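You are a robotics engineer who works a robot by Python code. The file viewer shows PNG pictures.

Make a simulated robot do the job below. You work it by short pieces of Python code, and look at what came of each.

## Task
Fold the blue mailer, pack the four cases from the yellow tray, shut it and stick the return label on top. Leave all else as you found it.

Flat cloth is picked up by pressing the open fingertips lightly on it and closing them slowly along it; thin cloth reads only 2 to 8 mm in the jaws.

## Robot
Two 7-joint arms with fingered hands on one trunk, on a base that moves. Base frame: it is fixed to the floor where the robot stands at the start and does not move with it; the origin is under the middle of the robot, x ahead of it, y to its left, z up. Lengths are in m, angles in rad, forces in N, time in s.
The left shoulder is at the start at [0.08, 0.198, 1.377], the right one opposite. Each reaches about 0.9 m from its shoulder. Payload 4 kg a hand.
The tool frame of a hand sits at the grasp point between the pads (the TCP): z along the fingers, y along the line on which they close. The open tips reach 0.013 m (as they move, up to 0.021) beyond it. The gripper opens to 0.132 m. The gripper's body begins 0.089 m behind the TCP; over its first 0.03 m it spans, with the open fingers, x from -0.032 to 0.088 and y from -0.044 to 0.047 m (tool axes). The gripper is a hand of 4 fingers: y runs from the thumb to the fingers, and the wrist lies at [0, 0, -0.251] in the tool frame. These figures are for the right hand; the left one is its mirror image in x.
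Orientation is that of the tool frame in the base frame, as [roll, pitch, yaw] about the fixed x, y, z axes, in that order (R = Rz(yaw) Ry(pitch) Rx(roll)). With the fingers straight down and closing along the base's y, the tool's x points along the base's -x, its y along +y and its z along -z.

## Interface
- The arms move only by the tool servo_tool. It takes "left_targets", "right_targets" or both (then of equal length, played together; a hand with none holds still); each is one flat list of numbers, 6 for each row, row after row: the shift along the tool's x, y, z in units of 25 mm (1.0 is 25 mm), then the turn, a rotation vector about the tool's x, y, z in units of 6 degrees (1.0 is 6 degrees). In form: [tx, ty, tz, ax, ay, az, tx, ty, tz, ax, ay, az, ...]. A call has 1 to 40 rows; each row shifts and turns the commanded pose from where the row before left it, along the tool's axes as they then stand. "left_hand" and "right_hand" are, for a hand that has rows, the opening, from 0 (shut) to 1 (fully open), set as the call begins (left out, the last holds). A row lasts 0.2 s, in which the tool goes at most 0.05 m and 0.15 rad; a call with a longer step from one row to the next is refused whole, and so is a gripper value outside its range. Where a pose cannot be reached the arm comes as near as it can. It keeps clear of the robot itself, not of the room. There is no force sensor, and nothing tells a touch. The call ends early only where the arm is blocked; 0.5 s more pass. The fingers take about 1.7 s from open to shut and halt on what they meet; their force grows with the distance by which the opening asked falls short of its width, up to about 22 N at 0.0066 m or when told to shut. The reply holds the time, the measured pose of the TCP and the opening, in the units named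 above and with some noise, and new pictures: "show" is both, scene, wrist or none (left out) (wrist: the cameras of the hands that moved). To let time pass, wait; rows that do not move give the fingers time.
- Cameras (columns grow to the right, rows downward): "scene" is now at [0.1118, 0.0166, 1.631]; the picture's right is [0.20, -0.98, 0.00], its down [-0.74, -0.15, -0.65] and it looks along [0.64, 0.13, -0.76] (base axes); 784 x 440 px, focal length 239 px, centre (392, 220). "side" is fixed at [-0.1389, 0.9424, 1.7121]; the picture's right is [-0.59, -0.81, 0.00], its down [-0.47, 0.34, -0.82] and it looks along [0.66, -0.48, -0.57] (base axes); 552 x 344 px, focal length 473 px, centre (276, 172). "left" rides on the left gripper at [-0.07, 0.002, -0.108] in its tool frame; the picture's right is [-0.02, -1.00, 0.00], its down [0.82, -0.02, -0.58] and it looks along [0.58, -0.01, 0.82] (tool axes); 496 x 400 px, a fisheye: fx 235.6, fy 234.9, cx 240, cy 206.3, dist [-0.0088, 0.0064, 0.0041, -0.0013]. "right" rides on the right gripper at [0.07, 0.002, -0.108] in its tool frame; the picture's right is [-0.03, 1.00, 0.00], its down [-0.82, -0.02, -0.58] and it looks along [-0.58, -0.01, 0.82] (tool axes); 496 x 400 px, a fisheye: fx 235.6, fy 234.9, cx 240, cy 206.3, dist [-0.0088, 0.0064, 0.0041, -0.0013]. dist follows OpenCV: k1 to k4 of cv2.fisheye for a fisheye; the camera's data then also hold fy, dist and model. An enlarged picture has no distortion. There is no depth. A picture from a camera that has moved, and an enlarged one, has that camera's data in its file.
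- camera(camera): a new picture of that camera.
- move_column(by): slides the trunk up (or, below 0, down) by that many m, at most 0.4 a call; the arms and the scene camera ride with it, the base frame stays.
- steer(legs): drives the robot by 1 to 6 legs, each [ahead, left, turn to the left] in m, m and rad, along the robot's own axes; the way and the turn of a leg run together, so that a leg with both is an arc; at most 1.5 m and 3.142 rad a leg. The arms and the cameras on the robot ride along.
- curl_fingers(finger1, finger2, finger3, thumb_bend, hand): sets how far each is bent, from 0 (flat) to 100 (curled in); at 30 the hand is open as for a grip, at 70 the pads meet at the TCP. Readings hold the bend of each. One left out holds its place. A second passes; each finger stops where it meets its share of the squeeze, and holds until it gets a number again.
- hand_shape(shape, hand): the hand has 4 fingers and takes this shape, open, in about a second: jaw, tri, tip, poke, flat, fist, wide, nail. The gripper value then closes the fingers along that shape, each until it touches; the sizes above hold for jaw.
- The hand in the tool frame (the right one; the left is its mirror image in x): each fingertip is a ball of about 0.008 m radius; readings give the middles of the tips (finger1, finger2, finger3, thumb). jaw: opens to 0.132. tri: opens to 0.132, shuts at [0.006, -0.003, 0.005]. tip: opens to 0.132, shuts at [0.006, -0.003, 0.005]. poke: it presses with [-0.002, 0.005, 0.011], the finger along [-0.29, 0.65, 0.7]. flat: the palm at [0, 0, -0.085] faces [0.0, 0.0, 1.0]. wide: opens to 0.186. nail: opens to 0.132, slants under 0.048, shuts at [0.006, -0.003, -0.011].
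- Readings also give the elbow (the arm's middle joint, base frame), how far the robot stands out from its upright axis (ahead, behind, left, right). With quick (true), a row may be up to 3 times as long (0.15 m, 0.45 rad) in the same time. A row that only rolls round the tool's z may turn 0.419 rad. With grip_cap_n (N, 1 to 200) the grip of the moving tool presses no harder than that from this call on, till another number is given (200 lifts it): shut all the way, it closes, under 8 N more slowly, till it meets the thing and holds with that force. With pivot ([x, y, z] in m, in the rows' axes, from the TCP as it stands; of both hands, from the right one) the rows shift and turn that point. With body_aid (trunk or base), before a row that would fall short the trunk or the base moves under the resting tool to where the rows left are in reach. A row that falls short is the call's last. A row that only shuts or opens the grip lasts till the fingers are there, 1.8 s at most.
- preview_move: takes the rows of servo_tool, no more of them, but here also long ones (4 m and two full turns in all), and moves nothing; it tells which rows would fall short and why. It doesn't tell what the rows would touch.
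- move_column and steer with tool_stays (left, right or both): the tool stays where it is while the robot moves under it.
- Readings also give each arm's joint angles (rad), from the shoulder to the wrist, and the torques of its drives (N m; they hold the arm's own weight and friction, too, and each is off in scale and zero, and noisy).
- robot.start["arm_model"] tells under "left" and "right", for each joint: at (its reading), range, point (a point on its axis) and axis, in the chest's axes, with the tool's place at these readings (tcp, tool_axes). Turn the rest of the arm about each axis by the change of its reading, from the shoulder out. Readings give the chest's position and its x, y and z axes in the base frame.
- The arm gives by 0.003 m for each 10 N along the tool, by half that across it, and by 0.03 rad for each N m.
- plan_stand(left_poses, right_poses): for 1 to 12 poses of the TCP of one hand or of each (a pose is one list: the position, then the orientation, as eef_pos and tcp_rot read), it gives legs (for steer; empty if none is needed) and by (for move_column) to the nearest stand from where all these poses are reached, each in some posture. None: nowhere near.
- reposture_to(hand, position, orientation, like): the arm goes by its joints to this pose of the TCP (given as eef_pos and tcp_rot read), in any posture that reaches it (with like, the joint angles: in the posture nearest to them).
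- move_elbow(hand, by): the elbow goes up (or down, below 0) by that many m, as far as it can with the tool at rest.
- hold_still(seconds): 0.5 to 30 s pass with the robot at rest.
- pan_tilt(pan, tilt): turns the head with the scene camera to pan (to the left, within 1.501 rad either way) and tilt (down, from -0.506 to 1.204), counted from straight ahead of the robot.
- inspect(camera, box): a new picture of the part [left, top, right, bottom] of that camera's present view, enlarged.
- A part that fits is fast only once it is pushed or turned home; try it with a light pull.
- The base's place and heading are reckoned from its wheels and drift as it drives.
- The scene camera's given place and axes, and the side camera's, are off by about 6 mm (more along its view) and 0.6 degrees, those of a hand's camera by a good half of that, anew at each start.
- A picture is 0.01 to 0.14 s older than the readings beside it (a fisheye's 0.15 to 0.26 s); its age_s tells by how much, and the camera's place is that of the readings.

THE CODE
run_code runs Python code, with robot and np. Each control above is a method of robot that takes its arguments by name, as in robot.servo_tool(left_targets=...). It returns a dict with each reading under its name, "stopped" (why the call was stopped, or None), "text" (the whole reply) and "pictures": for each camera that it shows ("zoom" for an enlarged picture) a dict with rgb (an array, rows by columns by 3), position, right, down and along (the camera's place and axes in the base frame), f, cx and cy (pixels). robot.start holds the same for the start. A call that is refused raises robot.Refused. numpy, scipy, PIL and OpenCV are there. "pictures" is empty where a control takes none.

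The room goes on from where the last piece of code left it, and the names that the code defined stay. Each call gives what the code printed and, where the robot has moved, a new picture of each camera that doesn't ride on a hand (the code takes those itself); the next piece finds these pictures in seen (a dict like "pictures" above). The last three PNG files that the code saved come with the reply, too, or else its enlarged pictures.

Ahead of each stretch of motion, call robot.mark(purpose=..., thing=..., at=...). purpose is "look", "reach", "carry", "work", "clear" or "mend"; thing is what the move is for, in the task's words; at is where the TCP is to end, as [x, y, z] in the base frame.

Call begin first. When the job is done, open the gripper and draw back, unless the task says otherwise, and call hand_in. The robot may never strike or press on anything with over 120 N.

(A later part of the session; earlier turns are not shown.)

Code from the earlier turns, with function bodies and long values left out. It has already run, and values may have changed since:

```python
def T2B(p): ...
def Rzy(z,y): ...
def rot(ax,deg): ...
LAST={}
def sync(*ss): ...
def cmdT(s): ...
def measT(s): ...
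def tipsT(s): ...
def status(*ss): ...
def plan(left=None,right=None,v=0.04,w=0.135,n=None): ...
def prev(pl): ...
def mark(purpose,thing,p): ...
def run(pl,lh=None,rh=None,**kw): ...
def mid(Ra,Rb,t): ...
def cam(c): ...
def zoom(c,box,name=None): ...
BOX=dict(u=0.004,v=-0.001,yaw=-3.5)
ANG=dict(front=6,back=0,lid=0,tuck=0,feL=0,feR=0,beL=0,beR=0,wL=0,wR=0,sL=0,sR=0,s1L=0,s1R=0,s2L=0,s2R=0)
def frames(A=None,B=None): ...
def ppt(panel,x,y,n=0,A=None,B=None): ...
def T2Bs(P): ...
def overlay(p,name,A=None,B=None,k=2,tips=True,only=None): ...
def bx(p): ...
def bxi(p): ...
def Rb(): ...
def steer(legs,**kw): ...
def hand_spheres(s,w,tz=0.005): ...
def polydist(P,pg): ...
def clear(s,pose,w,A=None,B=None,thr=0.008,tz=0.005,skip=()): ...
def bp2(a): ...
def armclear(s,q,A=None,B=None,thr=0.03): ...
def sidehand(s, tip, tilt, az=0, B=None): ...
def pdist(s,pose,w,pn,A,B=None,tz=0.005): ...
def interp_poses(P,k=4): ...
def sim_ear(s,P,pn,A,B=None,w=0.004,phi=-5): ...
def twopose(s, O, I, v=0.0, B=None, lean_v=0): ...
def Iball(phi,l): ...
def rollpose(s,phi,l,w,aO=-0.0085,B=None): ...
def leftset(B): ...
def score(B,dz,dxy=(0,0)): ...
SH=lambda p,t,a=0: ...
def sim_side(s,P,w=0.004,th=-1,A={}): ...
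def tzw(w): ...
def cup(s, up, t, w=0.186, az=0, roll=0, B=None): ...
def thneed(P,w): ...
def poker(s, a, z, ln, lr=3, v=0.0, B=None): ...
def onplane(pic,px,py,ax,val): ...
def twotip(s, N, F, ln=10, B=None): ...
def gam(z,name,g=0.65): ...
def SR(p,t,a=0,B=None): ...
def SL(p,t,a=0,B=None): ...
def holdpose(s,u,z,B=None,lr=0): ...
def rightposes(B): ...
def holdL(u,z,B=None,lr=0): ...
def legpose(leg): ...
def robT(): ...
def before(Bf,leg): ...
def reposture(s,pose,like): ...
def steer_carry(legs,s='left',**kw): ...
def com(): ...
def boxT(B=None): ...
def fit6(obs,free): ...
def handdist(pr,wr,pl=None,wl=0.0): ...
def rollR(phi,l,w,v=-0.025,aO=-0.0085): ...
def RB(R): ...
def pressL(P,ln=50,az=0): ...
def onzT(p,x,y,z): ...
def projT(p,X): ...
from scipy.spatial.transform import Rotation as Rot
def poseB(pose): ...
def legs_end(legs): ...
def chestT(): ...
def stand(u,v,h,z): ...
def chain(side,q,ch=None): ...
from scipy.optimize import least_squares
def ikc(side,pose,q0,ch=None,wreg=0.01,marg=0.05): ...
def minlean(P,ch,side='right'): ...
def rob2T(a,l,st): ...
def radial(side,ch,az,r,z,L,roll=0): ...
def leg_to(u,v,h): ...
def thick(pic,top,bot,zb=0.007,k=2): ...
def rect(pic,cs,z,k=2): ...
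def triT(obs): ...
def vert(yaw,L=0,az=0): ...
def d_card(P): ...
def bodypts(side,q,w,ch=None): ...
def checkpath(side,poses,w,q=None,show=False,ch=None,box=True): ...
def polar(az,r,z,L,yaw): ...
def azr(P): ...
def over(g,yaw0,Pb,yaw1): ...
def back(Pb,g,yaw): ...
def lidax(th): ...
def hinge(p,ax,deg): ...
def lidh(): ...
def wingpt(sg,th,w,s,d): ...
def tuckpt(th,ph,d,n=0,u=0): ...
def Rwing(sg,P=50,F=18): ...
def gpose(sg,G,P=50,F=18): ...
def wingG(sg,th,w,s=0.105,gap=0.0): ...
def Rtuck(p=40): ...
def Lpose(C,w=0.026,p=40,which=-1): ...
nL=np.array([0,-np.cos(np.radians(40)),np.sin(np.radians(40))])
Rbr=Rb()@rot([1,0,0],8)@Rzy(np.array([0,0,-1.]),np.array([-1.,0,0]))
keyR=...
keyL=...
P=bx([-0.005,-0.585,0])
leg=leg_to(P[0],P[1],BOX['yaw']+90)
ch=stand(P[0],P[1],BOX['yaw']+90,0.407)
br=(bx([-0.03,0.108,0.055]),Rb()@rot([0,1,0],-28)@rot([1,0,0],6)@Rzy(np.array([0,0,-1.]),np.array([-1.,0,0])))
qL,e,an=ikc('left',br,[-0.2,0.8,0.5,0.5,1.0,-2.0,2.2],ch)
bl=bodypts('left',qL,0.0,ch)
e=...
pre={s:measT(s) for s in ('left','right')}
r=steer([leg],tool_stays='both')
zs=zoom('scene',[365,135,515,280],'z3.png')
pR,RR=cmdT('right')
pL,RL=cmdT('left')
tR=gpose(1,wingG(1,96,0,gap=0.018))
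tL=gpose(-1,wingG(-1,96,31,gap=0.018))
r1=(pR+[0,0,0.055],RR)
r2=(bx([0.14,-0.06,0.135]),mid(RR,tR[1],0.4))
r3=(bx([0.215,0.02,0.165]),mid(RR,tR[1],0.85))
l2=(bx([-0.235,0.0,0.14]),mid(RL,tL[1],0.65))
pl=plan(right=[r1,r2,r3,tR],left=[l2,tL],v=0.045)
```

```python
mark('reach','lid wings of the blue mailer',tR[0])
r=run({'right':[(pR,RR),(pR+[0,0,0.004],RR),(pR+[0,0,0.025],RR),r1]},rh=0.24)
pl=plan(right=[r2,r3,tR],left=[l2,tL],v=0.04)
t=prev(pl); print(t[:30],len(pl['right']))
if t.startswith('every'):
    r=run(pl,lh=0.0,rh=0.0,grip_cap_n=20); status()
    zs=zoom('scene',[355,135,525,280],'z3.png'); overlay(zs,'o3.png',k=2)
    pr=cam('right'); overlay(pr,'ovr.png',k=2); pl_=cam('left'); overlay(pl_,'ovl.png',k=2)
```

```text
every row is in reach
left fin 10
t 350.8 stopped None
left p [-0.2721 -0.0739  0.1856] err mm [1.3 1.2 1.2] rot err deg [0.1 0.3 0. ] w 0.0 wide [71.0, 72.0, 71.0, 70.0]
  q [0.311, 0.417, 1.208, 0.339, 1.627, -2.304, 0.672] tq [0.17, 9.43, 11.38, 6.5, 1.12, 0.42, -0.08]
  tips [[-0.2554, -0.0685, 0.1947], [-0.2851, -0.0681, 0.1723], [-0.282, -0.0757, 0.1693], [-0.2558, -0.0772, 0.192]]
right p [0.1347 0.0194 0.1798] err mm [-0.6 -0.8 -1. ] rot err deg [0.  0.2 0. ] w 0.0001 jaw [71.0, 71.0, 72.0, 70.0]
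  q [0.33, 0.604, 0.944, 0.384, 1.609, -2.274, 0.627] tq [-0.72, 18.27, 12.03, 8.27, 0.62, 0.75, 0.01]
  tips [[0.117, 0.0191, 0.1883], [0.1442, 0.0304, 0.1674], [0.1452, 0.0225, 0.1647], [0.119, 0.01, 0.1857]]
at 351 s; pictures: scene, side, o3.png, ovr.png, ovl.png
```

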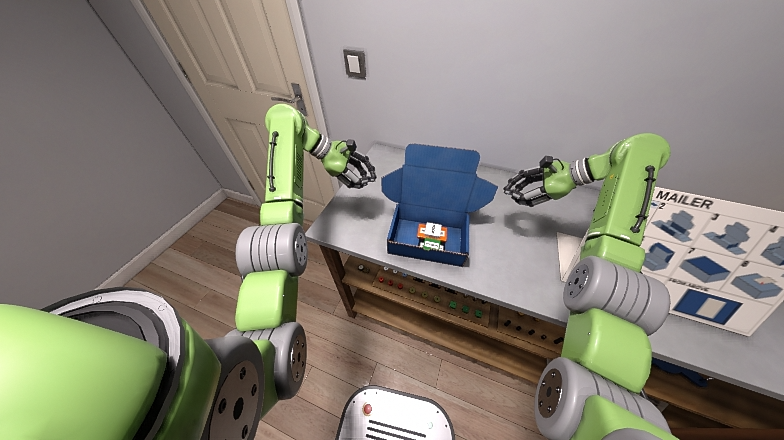

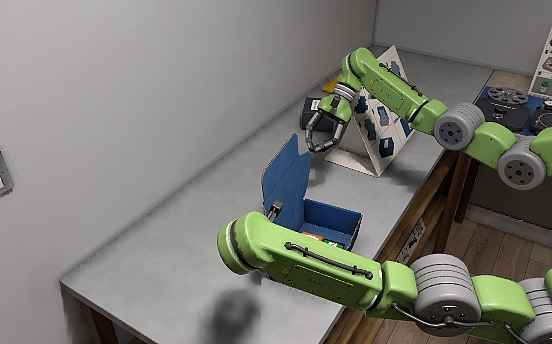

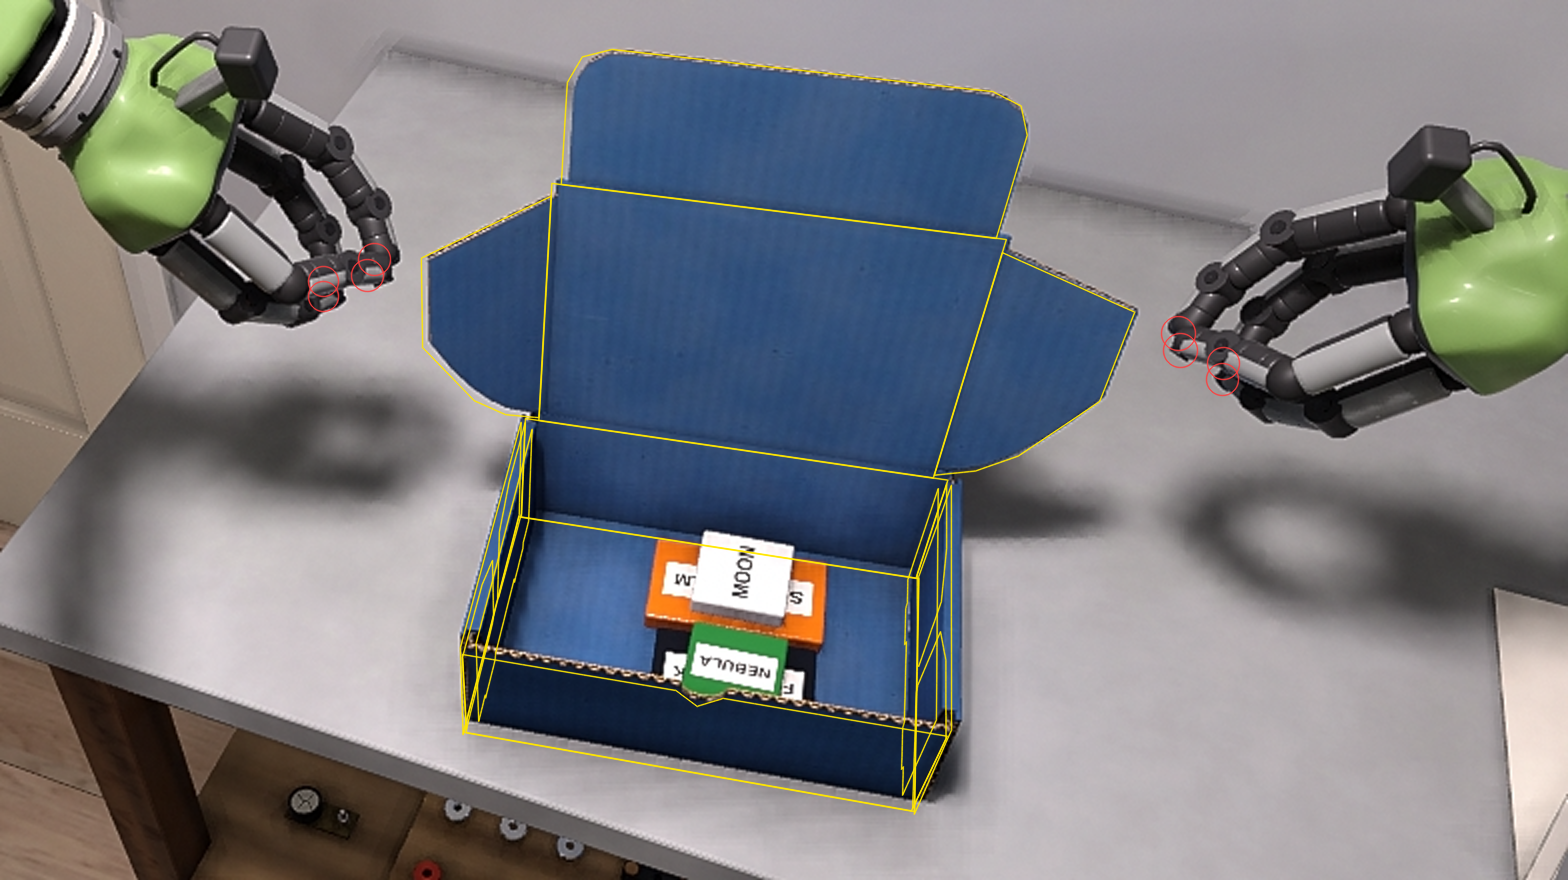

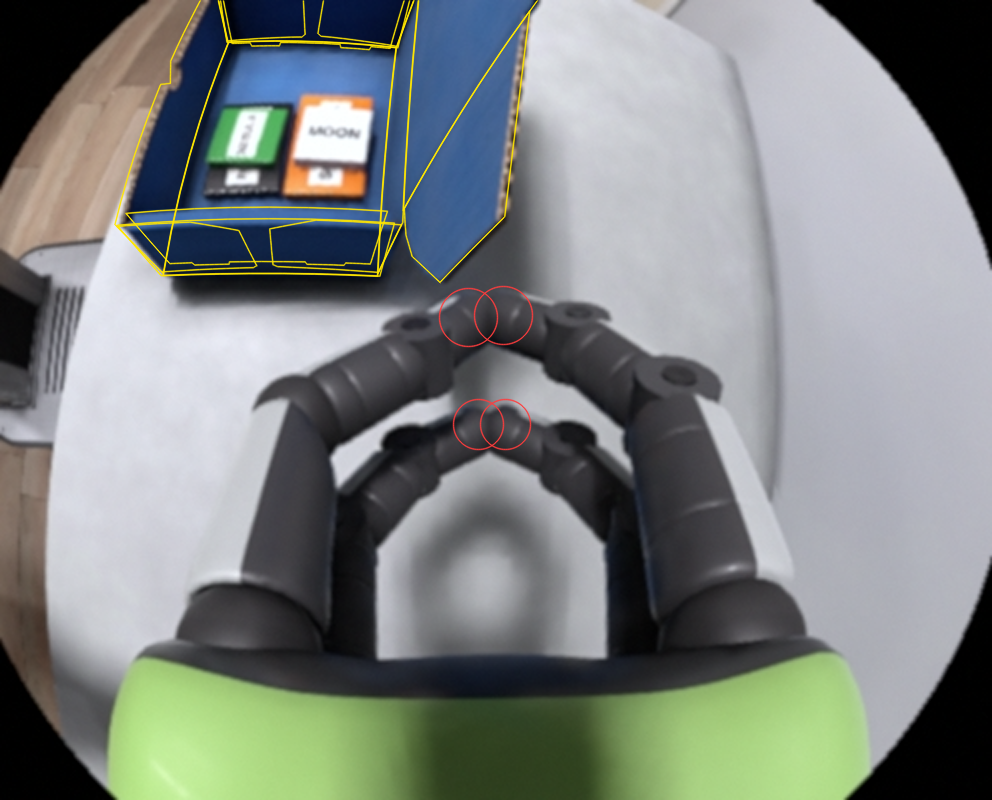

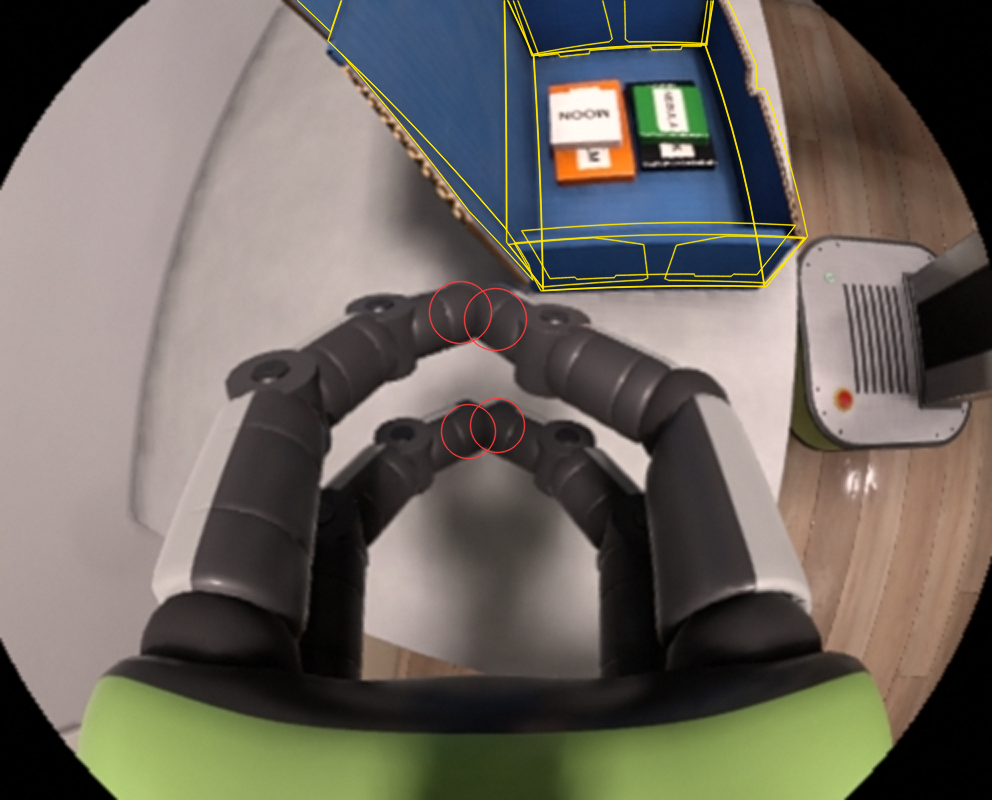

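```python
zr=zoom('right',[170,70,290,190],'z1.png'); overlay(zr,'ovr.png',k=2,only=['wR','sR','base'])
zl=zoom('left',[190,70,310,190],'z2.png'); overlay(zl,'ovl.png',k=2,only=['wL','sL','base'])
gam(zl,'z2.png',0.6)
```

```text
at 351 s; pictures: ovr.png, ovl.png, z2.png
```

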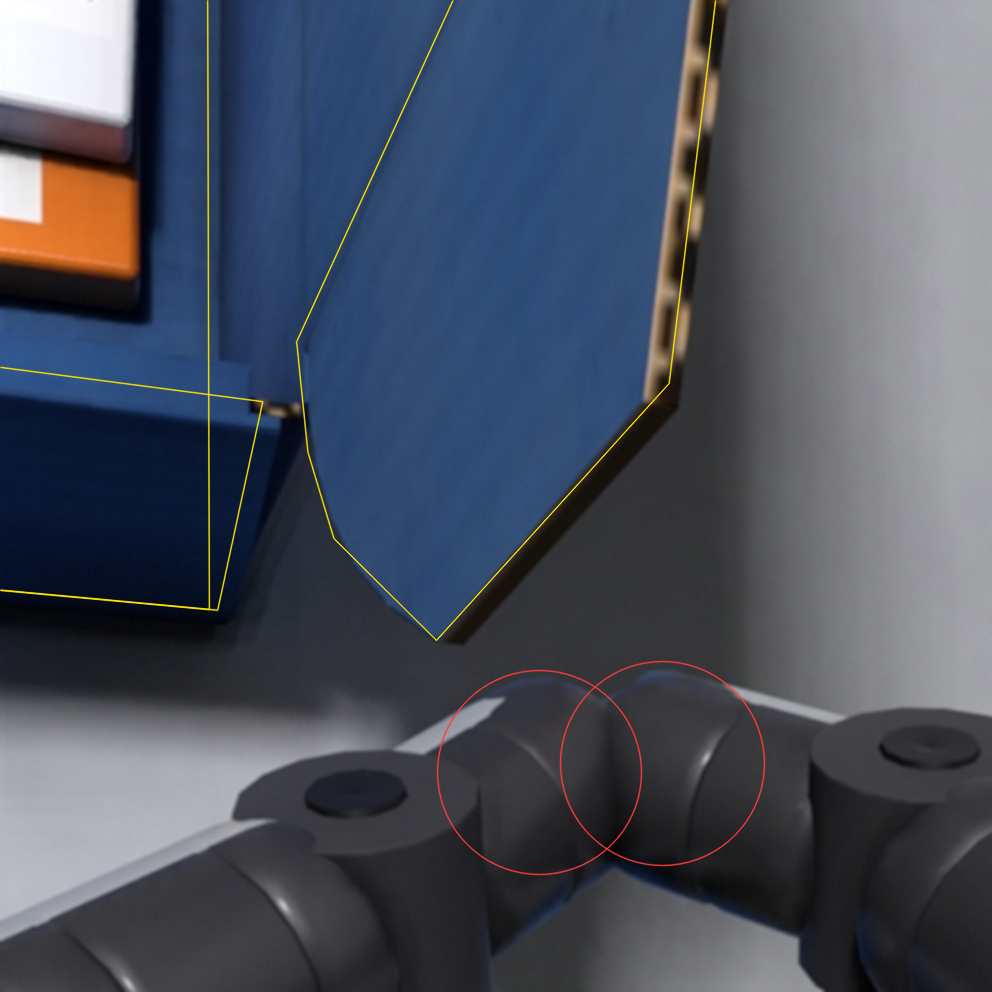

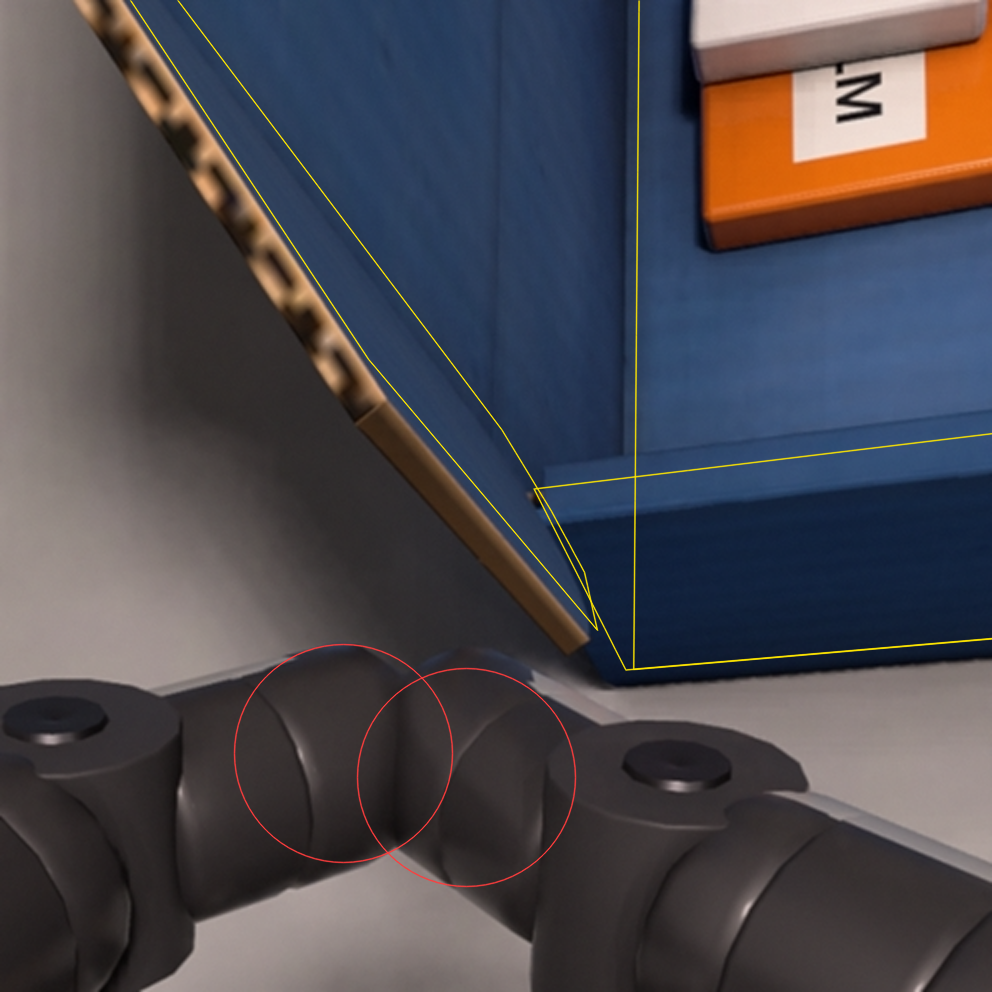

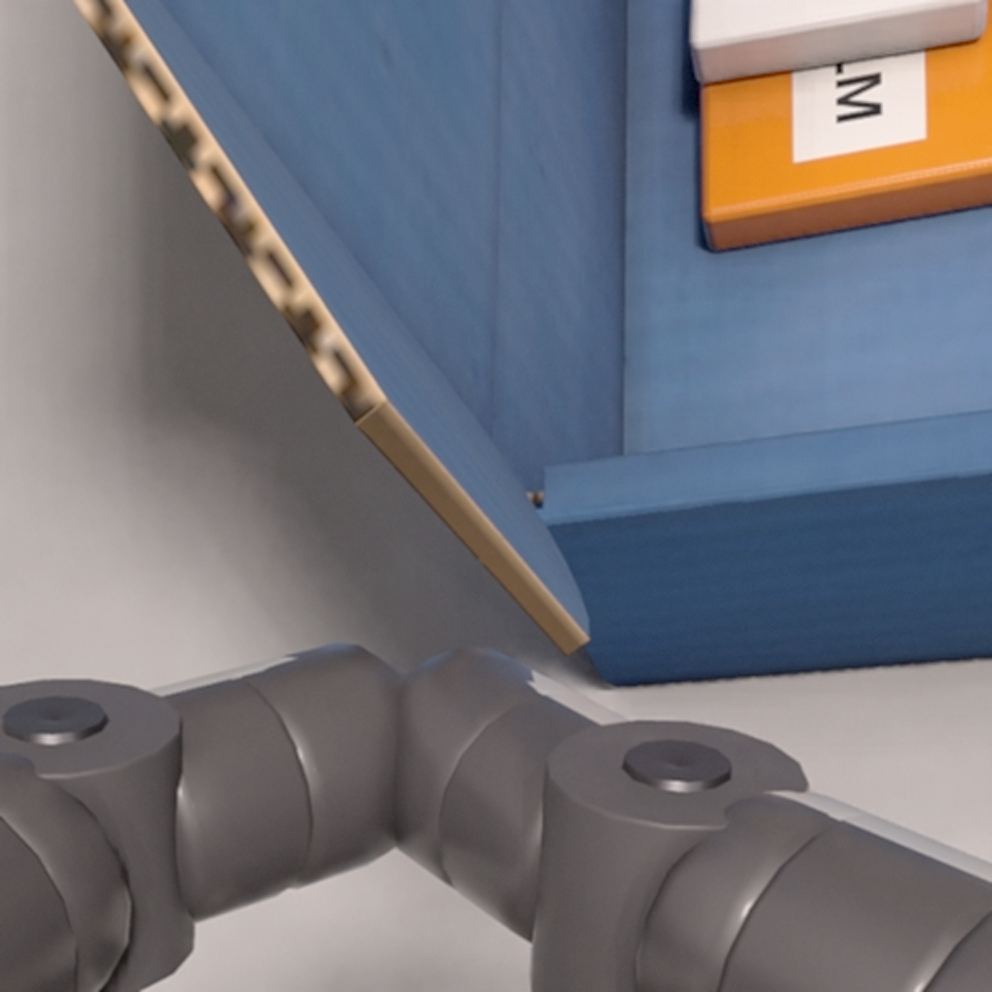

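```python
d=Rb()@np.array([0.0005,0.002,0]); BOX['u']+=d[0]; BOX['v']+=d[1]
ANG['lid']=-1.0; ANG['front']=89; ANG['wL']=29.5
TH0=180-ANG['back']-ANG['lid']
def wingN(sg,th,w):
    c,m=lidax(th); w=np.radians(w)
    return -m*np.cos(w)+np.array([sg*np.sin(w),0,0])
def wingC(sg,th,w,n0=35,r=0.0088,s=0.105):
    # centre of the front ball
    if w<=90-n0:
        c,m=lidax(th); n=np.array([sg*np.cos(np.radians(n0)),0,0])-m*np.sin(np.radians(n0))
        return wingpt(sg,th,w,s,0.0655)+r*n
    return wingpt(sg,th,w,s,0.0655-0.008*np.radians(w-90+n0))+r*wingN(sg,th,w)
YO=rot([1,0,0],18)@np.array([0,0.0043,0])
def wpose(sg,C): return gpose(sg,C+YO)
def errT(s): return measT(s)[0]-cmdT(s)[0]
eR,eL=errT('right'),errT('left'); print(eR,eL)
def cor(P,e): return (P[0]-e,P[1])
Rr=[wingC(1,TH0,0,r=0.020),wingC(1,TH0,0,r=0.012),wingC(1,TH0,0,r=0.007)]+[wingC(1,TH0,w,r=0.0068) for w in (6,13,21,29,36)]
Ll=[wingC(-1,TH0,29.5,n0=28,r=r_) for r_ in (0.024,0.022,0.02,0.018,0.016,0.013,0.0098)]+[wingC(-1,TH0,35,n0=28,r=0.009)]
pl={'right':[cor(wpose(1,c),eR*0.7) for c in Rr],'left':[cor(wpose(-1,c),eL*0.7) for c in Ll]}
print(np.round(Rr,4)); print(np.round(Ll,4))
t=prev(pl); print(t[:30])
mark('work','lid wings of the blue mailer',wpose(1,wingC(1,TH0,96))[0])
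if t.startswith('every'):
    r=run(pl); status()
    A=dict(ANG); A['wL']=35; A['wR']=36
    zs=zoom('scene',[355,135,525,280],'z3.png'); overlay(zs,'o3.png',A=A,k=2)
    zr=zoom('right',[150,50,310,210],'z1.png'); overlay(zr,'ovr.png',A=A,k=2,only=['wR','sR','base'])
    zl=zoom('left',[170,50,330,210],'z2.png'); overlay(zl,'ovl.png',A=A,k=2,only=['wL','sL','base'])
    overlay(zs,'o3.png',A=A,k=2)
```

```text
[-0.0006 -0.0008 -0.001 ] [0.0013 0.0012 0.0012]
[[0.1874 0.1024 0.1792]
 [0.1808 0.0979 0.1796]
 [0.1767 0.095  0.1799]
 [0.1762 0.0881 0.1806]
 [0.1749 0.0802 0.1813]
 [0.1722 0.0715 0.1822]
 [0.1684 0.0633 0.183 ]
 [0.1641 0.0566 0.1836]]
[[-0.1837  0.0701  0.1823]
 [-0.1819  0.0692  0.1824]
 [-0.1802  0.0683  0.1825]
 [-0.1784  0.0673  0.1826]
 [-0.1766  0.0664  0.1827]
 [-0.174   0.065   0.1828]
 [-0.1712  0.0635  0.1829]
 [-0.1671  0.0578  0.1835]]
every row is in reach
left fin
t 352.9 stopped None
left p [-0.2536 -0.0661  0.185 ] err mm [0.5 1.3 0.4] rot err deg [0.1 0.3 0. ] w 0.0 wide [71.0, 72.0, 71.0, 70.0]
  q [0.272, 0.405, 1.21, 0.354, 1.593, -2.265, 0.677] tq [-0.1, 9.9, 10.98, 6.26, 1.21, 0.4, -0.2]
  tips [[-0.2368, -0.0607, 0.1941], [-0.2665, -0.0603, 0.1717], [-0.2634, -0.0679, 0.1687], [-0.2372, -0.0694, 0.1914]]
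right p [ 0.1085 -0.0133  0.1866] err mm [-0.  -0.3  0.3] rot err deg [ 0.1  0.1 -0. ] w 0.0001 jaw [71.0, 71.0, 72.0, 70.0]
  q [0.29, 0.394, 1.162, 0.447, 1.637, -2.311, 0.731] tq [-0.91, 17.43, 11.6, 7.51, 0.89, 0.67, -0.07]
  tips [[0.0903, -0.013, 0.1952], [0.1181, -0.0022, 0.1742], [0.1191, -0.0101, 0.1715], [0.0928, -0.0227, 0.1924]]
at 353 s; pictures: scene, side, z2.png, ovl.png, o3.png
```

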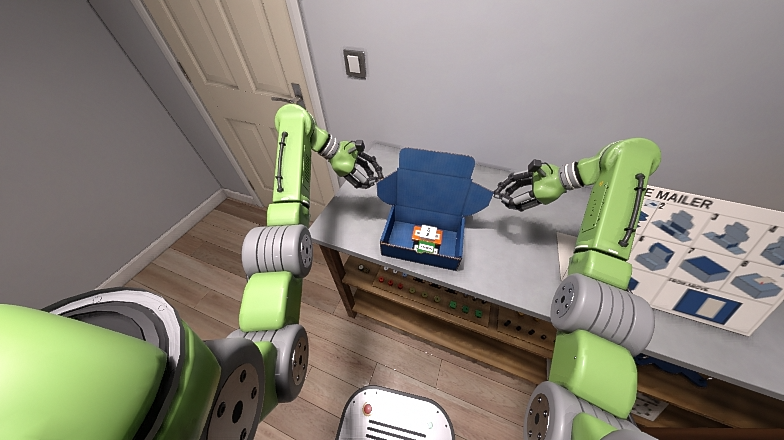

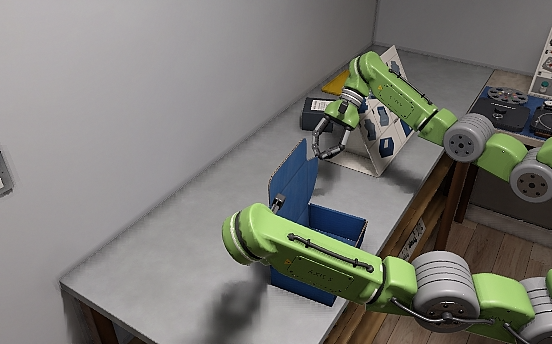

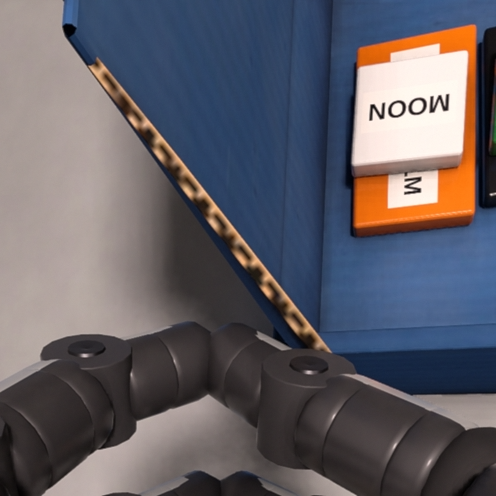

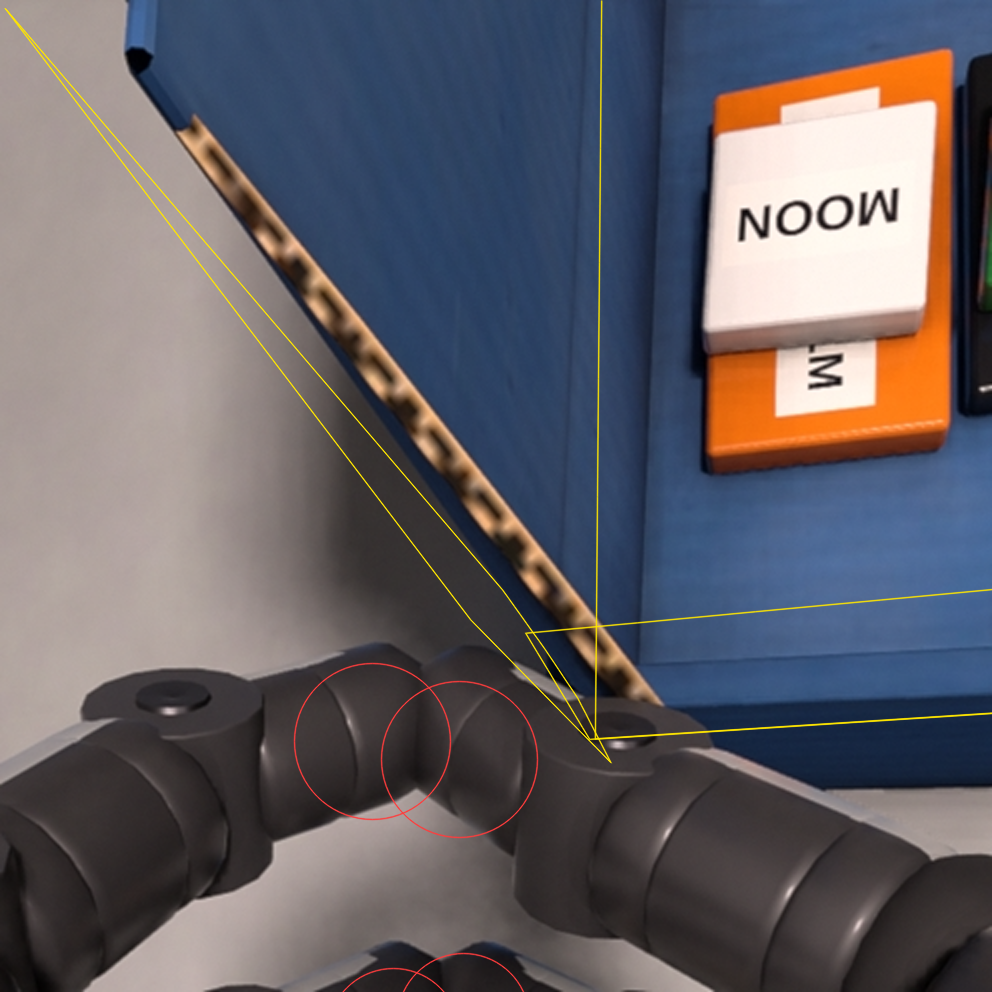

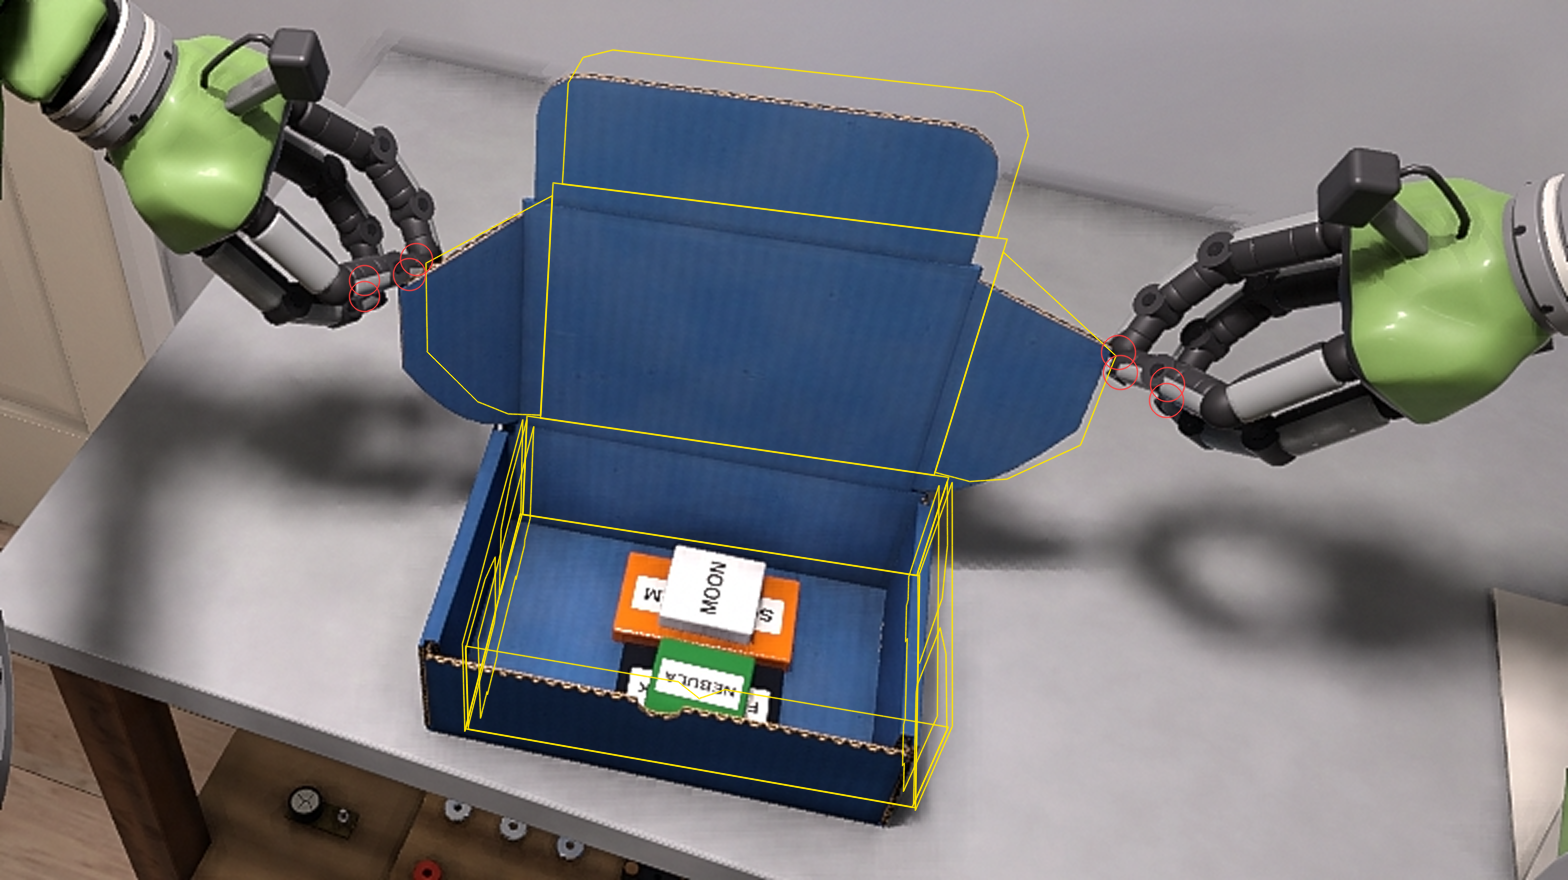

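```python
def fitb(obs,free,k=2,show=True):
    def mk(x):
        A=dict(ANG);B=dict(BOX)
        for n,v_ in zip(free,x):
            if n in B: B[n]=v_*(0.01 if n!='yaw' else 1)
            else: A[n]=v_
        return A,B
    x0=[(BOX[n]*(100 if n!='yaw' else 1)) if n in BOX else ANG[n] for n in free]
    def f(x):
        A,B=mk(x); F=frames(A,B); out=[]
        for pic,px,py,pan,X,Y,*nn in obs:
            P=(F[pan]@np.array([X,Y,nn[0] if nn else 0,1.]))[:3]
            dist=np.linalg.norm(T2B(P)-pic['position'])
            out+=list((projT(pic,P)-np.array([px,py])/k)*dist/pic['f']*1000)
        return np.array(out)
    s=least_squares(f,x0); A,B=mk(s.x)
    if show: print({n:round(float(B[n] if n in B else A[n]),4) for n in free},'res mm',np.round(f(s.x),1))
    return A,B
ANG['wR']=20
obs=[(zs,400,283,'wL',-0.171,0.268),(zs,403,367,'wL',-0.171,0.215),(zs,1108,348,'wR',0.171,0.268),(zs,1079,427,'wR',0.171,0.215),
(zs,523,199,'lid',-0.1055,0.297),(zs,981,265,'lid',0.1055,0.297),(zs,428,730,'base',-0.1145,-0.076),(zs,886,824,'base',0.1145,-0.076),
(zs,429,656,'front',-0.113,-0.1505),(zs,911,751,'front',0.113,-0.1505),(zl,185,122,'wL',-0.1055,0.29),(zl,138,60,'lid',-0.1055,0.297)]
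A,B=fitb(obs,['u','v','yaw','lid','wL','wR','front'])
gam(zr,'z1.png',0.7); overlay(zr,'ovr.png',A=A,B=B,k=2,only=['wR','sR','base','lid']); overlay(zl,'ovl.png',A=A,B=B,k=2,only=['wL','sL','base','lid']); overlay(zs,'o3.png',A=A,B=B,k=2)
```

```text
{'u': -0.0748, 'v': -0.1125, 'yaw': 7.1501, 'lid': 3.8508, 'wL': 38.3344, 'wR': 6.1791, 'front': 85.1272} res mm [-2.8  1.8 -1.8  1.2  1.1 -1.  -2.1  0.8 -1.5  0.6 -0.6  0.1  2.   1.3 -2.8 -1.3 -1.1  0.6 -0.3 -0.8 -2.5 -3.6 -2.3 -4.4]
at 353 s; pictures: ovr.png, ovl.png, o3.png
```

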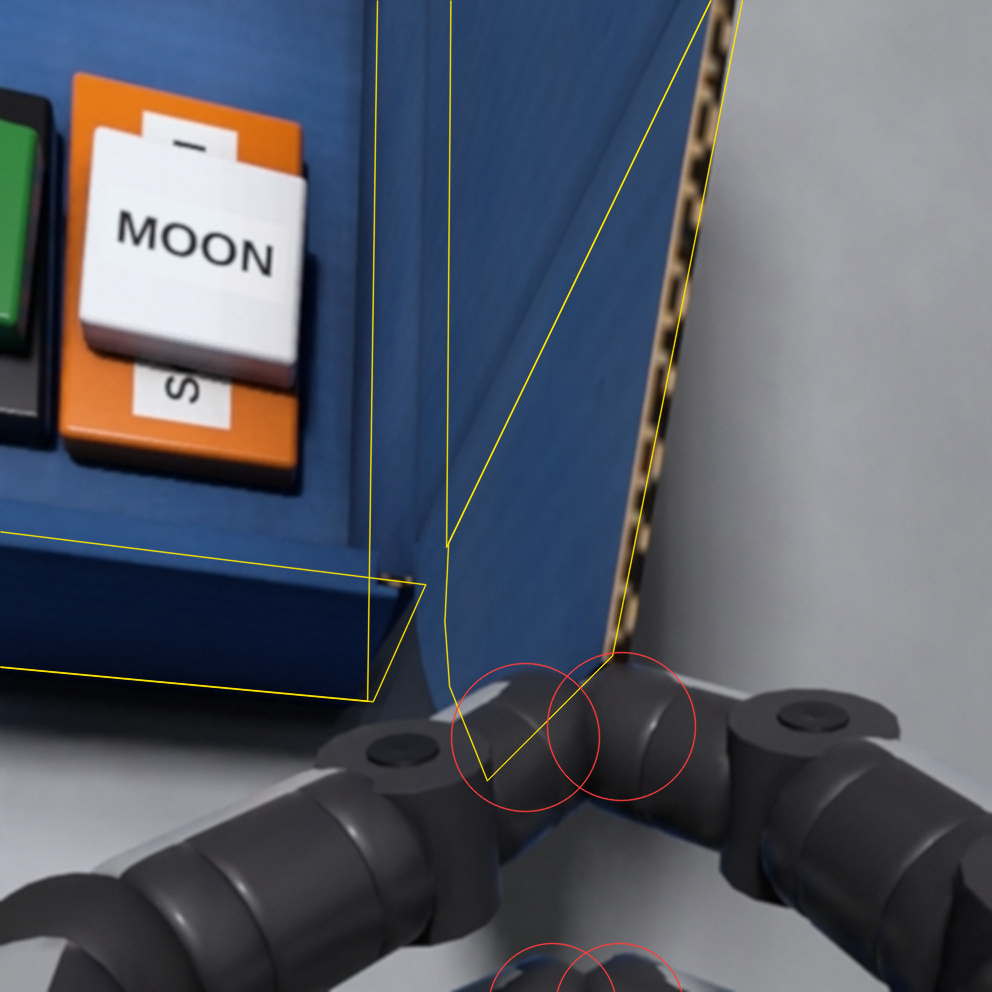

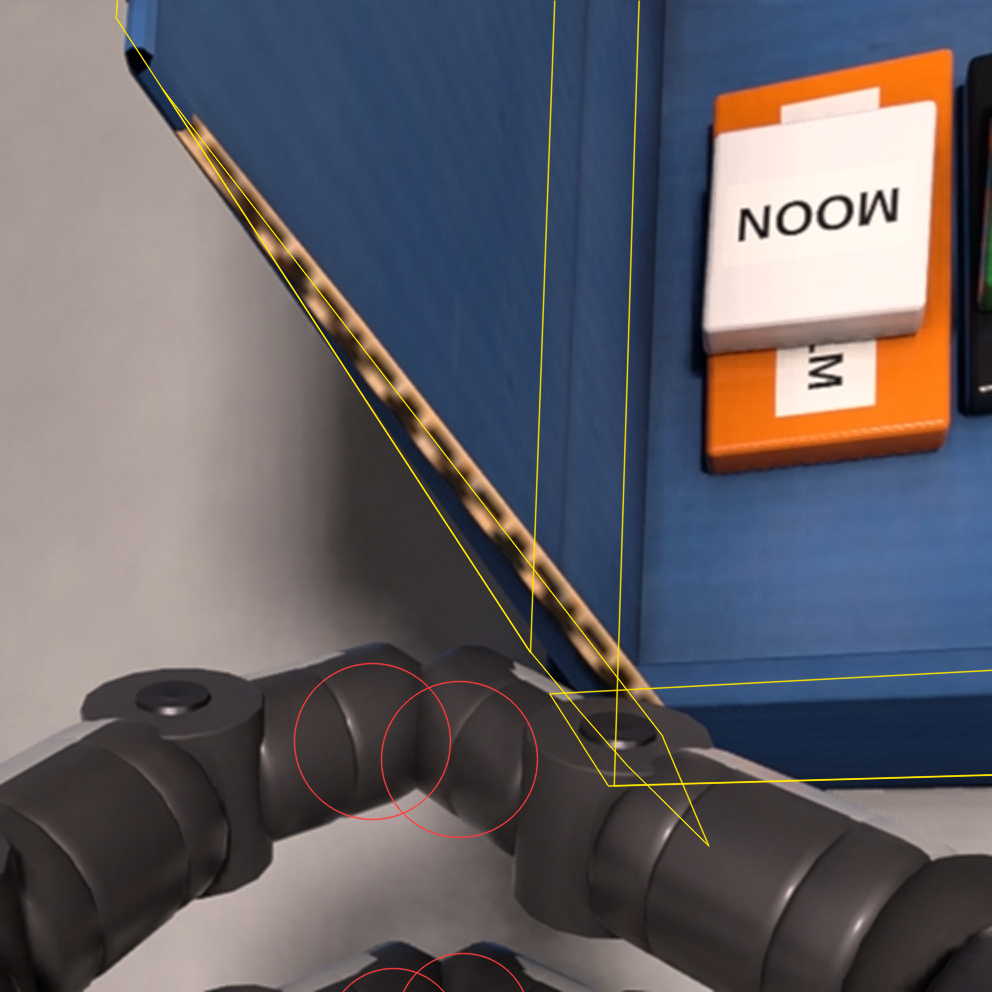

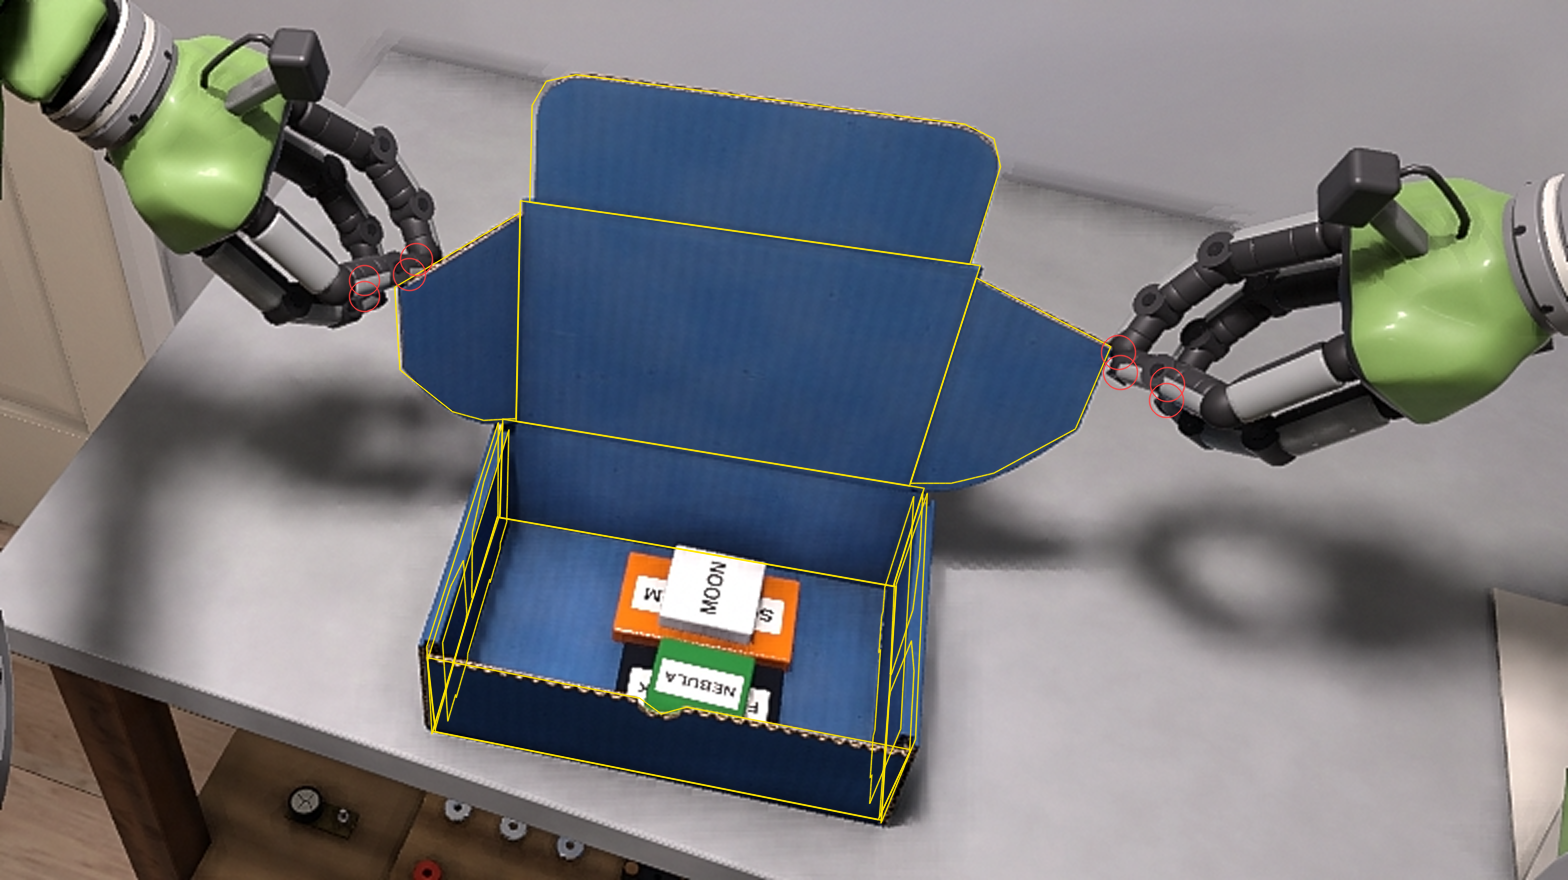

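```python
def fitl(obs,lines,free,k=2):
    def mk(x):
        A=dict(ANG);B=dict(BOX)
        for n,v_ in zip(free,x):
            if n in B: B[n]=v_*(0.01 if n!='yaw' else 1)
            else: A[n]=v_
        return A,B
    x0=[(BOX[n]*(100 if n!='yaw' else 1)) if n in BOX else ANG[n] for n in free]
    def f(x):
        A,B=mk(x); F=frames(A,B); out=[]
        for pic,px,py,pan,X,Y,*nn in obs:
            P=(F[pan]@np.array([X,Y,nn[0] if nn else 0,1.]))[:3]
            out+=list((projT(pic,P)-np.array([px,py])/k)*np.linalg.norm(T2B(P)-pic['position'])/pic['f']*1000)
        for pic,pix,pan,a,b,n in lines:
            Pa,Pb_=[(F[pan]@np.array([*c,n,1.]))[:3] for c in (a,b)]
            qa,qb=projT(pic,Pa),projT(pic,Pb_); e=(qb-qa)/np.linalg.norm(qb-qa)
            for px in pix:
                dd=np.array(px)/k-qa
                out.append((e[0]*dd[1]-e[1]*dd[0])*np.linalg.norm(T2B((Pa+Pb_)/2)-pic['position'])/pic['f']*1000)
        return np.array(out)
    s=least_squares(f,x0); A,B=mk(s.x)
    print({n:round(float(B[n] if n in B else A[n]),4) for n in free},'res mm',np.round(f(s.x),1))
    return A,B
lines=[(zr,[(722,5),(622,650)],'wR',(0.1055,0.29),(0.171,0.268),-0.0013),(zl,[(185,122),(650,700)],'wL',(-0.1055,0.29),(-0.171,0.268),-0.0013),
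(zr,[(365,20),(348,520)],'base',(-0.1,0.075),(0.1,0.075),0),(zl,[(664,20),(641,650)],'base',(-0.1,0.075),(0.1,0.075),0),
(zr,[(422,200),(415,520)],'lid',(-0.1,0.151),(0.1,0.151),0),(zl,[(583,100),(563,520)],'lid',(-0.1,0.151),(0.1,0.151),0)]
A,B=fitl(obs[:10],lines,['u','v','yaw','lid','wL','wR','front','back'])
ANG.update(A); BOX.update(B)
TH=180-ANG['back']-ANG['lid']; print(TH)
def balls(s): return [bxi(t) for t in tipsT(s)]
for s,sg,w in (('left',-1,ANG['wL']),('right',1,ANG['wR'])):
    b=balls(s); tip=wingpt(sg,TH,w,0.105,0.0655)
    print(s,'tip',np.round(tip,4),'rear',np.round(b[0]-tip,4),'front',np.round(b[3]-tip,4),'N',np.round((b[3]-tip)@wingN(sg,TH,w),4))
```

```text
{'u': -0.0737, 'v': -0.1167, 'yaw': 6.6637, 'lid': 0.4674, 'wL': 39.027, 'wR': 3.4819, 'front': 88.2858, 'back': 86.7505} res mm [-1.6  1.3 -1.2  2.1  2.9 -0.8 -0.3  2.4 -0.   0.6  0.8  1.2  1.1  4.  -3.1  3.5 -0.9 -0.3 -0.4 -0.   2.3  0.8 -0.4 -0.8 -0.4  1.1  2.2  2.8 -0.6 -0.3  1.
  0.6]
92.78208194266118
left tip [-0.1564  0.0432  0.1828] rear [0.0008 0.0314 0.0034] front [-0.0005  0.0228  0.0007] N 0.018
right tip [0.1709 0.0804 0.1809] rear [0.004  0.0035 0.0063] front [ 0.0053 -0.0063  0.0035] N -0.0062
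at 353 s; pictures: none, as the robot has not moved
```

```python
eR,eL=errT('right'),errT('left')
tip=wingpt(-1,TH,39,0.105,0.0655)+np.array([0,0.001,0])
RLw=cmdT('left')[1]; RRw=cmdT('right')[1]
def wp2(sg,C):
    R=RRw if sg>0 else RLw
    return (bx(C+YO)-R@np.array([sg*0.018,0,0.005]),R)
Ll=[tip+np.array(o) for o in [(-0.012,0.015,0),(-0.016,0.005,0),(-0.011,0.002,0),(-0.007,0.0015,0)]]
pl={'left':[cor(wp2(-1,c),eL*0.8) for c in Ll]}
r=run(pl); status('left')
print([np.round(b-tip,4) for b in balls('left')])
zl=zoom('left',[170,50,330,210],'z2.png'); overlay(zl,'ovl.png',k=2,only=['wL','sL','base','lid'])
zs=zoom('scene',[355,135,525,280],'z3.png'); overlay(zs,'o3.png',k=2)
```

```text
t 354.8 stopped None
left p [-0.2578 -0.0862  0.1852] err mm [1.5 1.1 0.8] rot err deg [-0.   0.2  0. ] w 0.0 wide [71.0, 72.0, 71.0, 70.0]
  q [0.298, 0.312, 1.309, 0.363, 1.632, -2.313, 0.702] tq [-0.09, 8.82, 11.3, 6.56, 1.23, 0.43, -0.09]
  tips [[-0.2411, -0.0808, 0.1943], [-0.2708, -0.0805, 0.1719], [-0.2677, -0.0881, 0.1689], [-0.2415, -0.0895, 0.1916]]
[array([-0.0058,  0.0109,  0.0036]), array([-0.0352,  0.0146, -0.0189]), array([-0.033 ,  0.0067, -0.0218]), array([-0.0071,  0.0023,  0.0009])]
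at 355 s; pictures: scene, side, ovl.png, z3.png, o3.png
```

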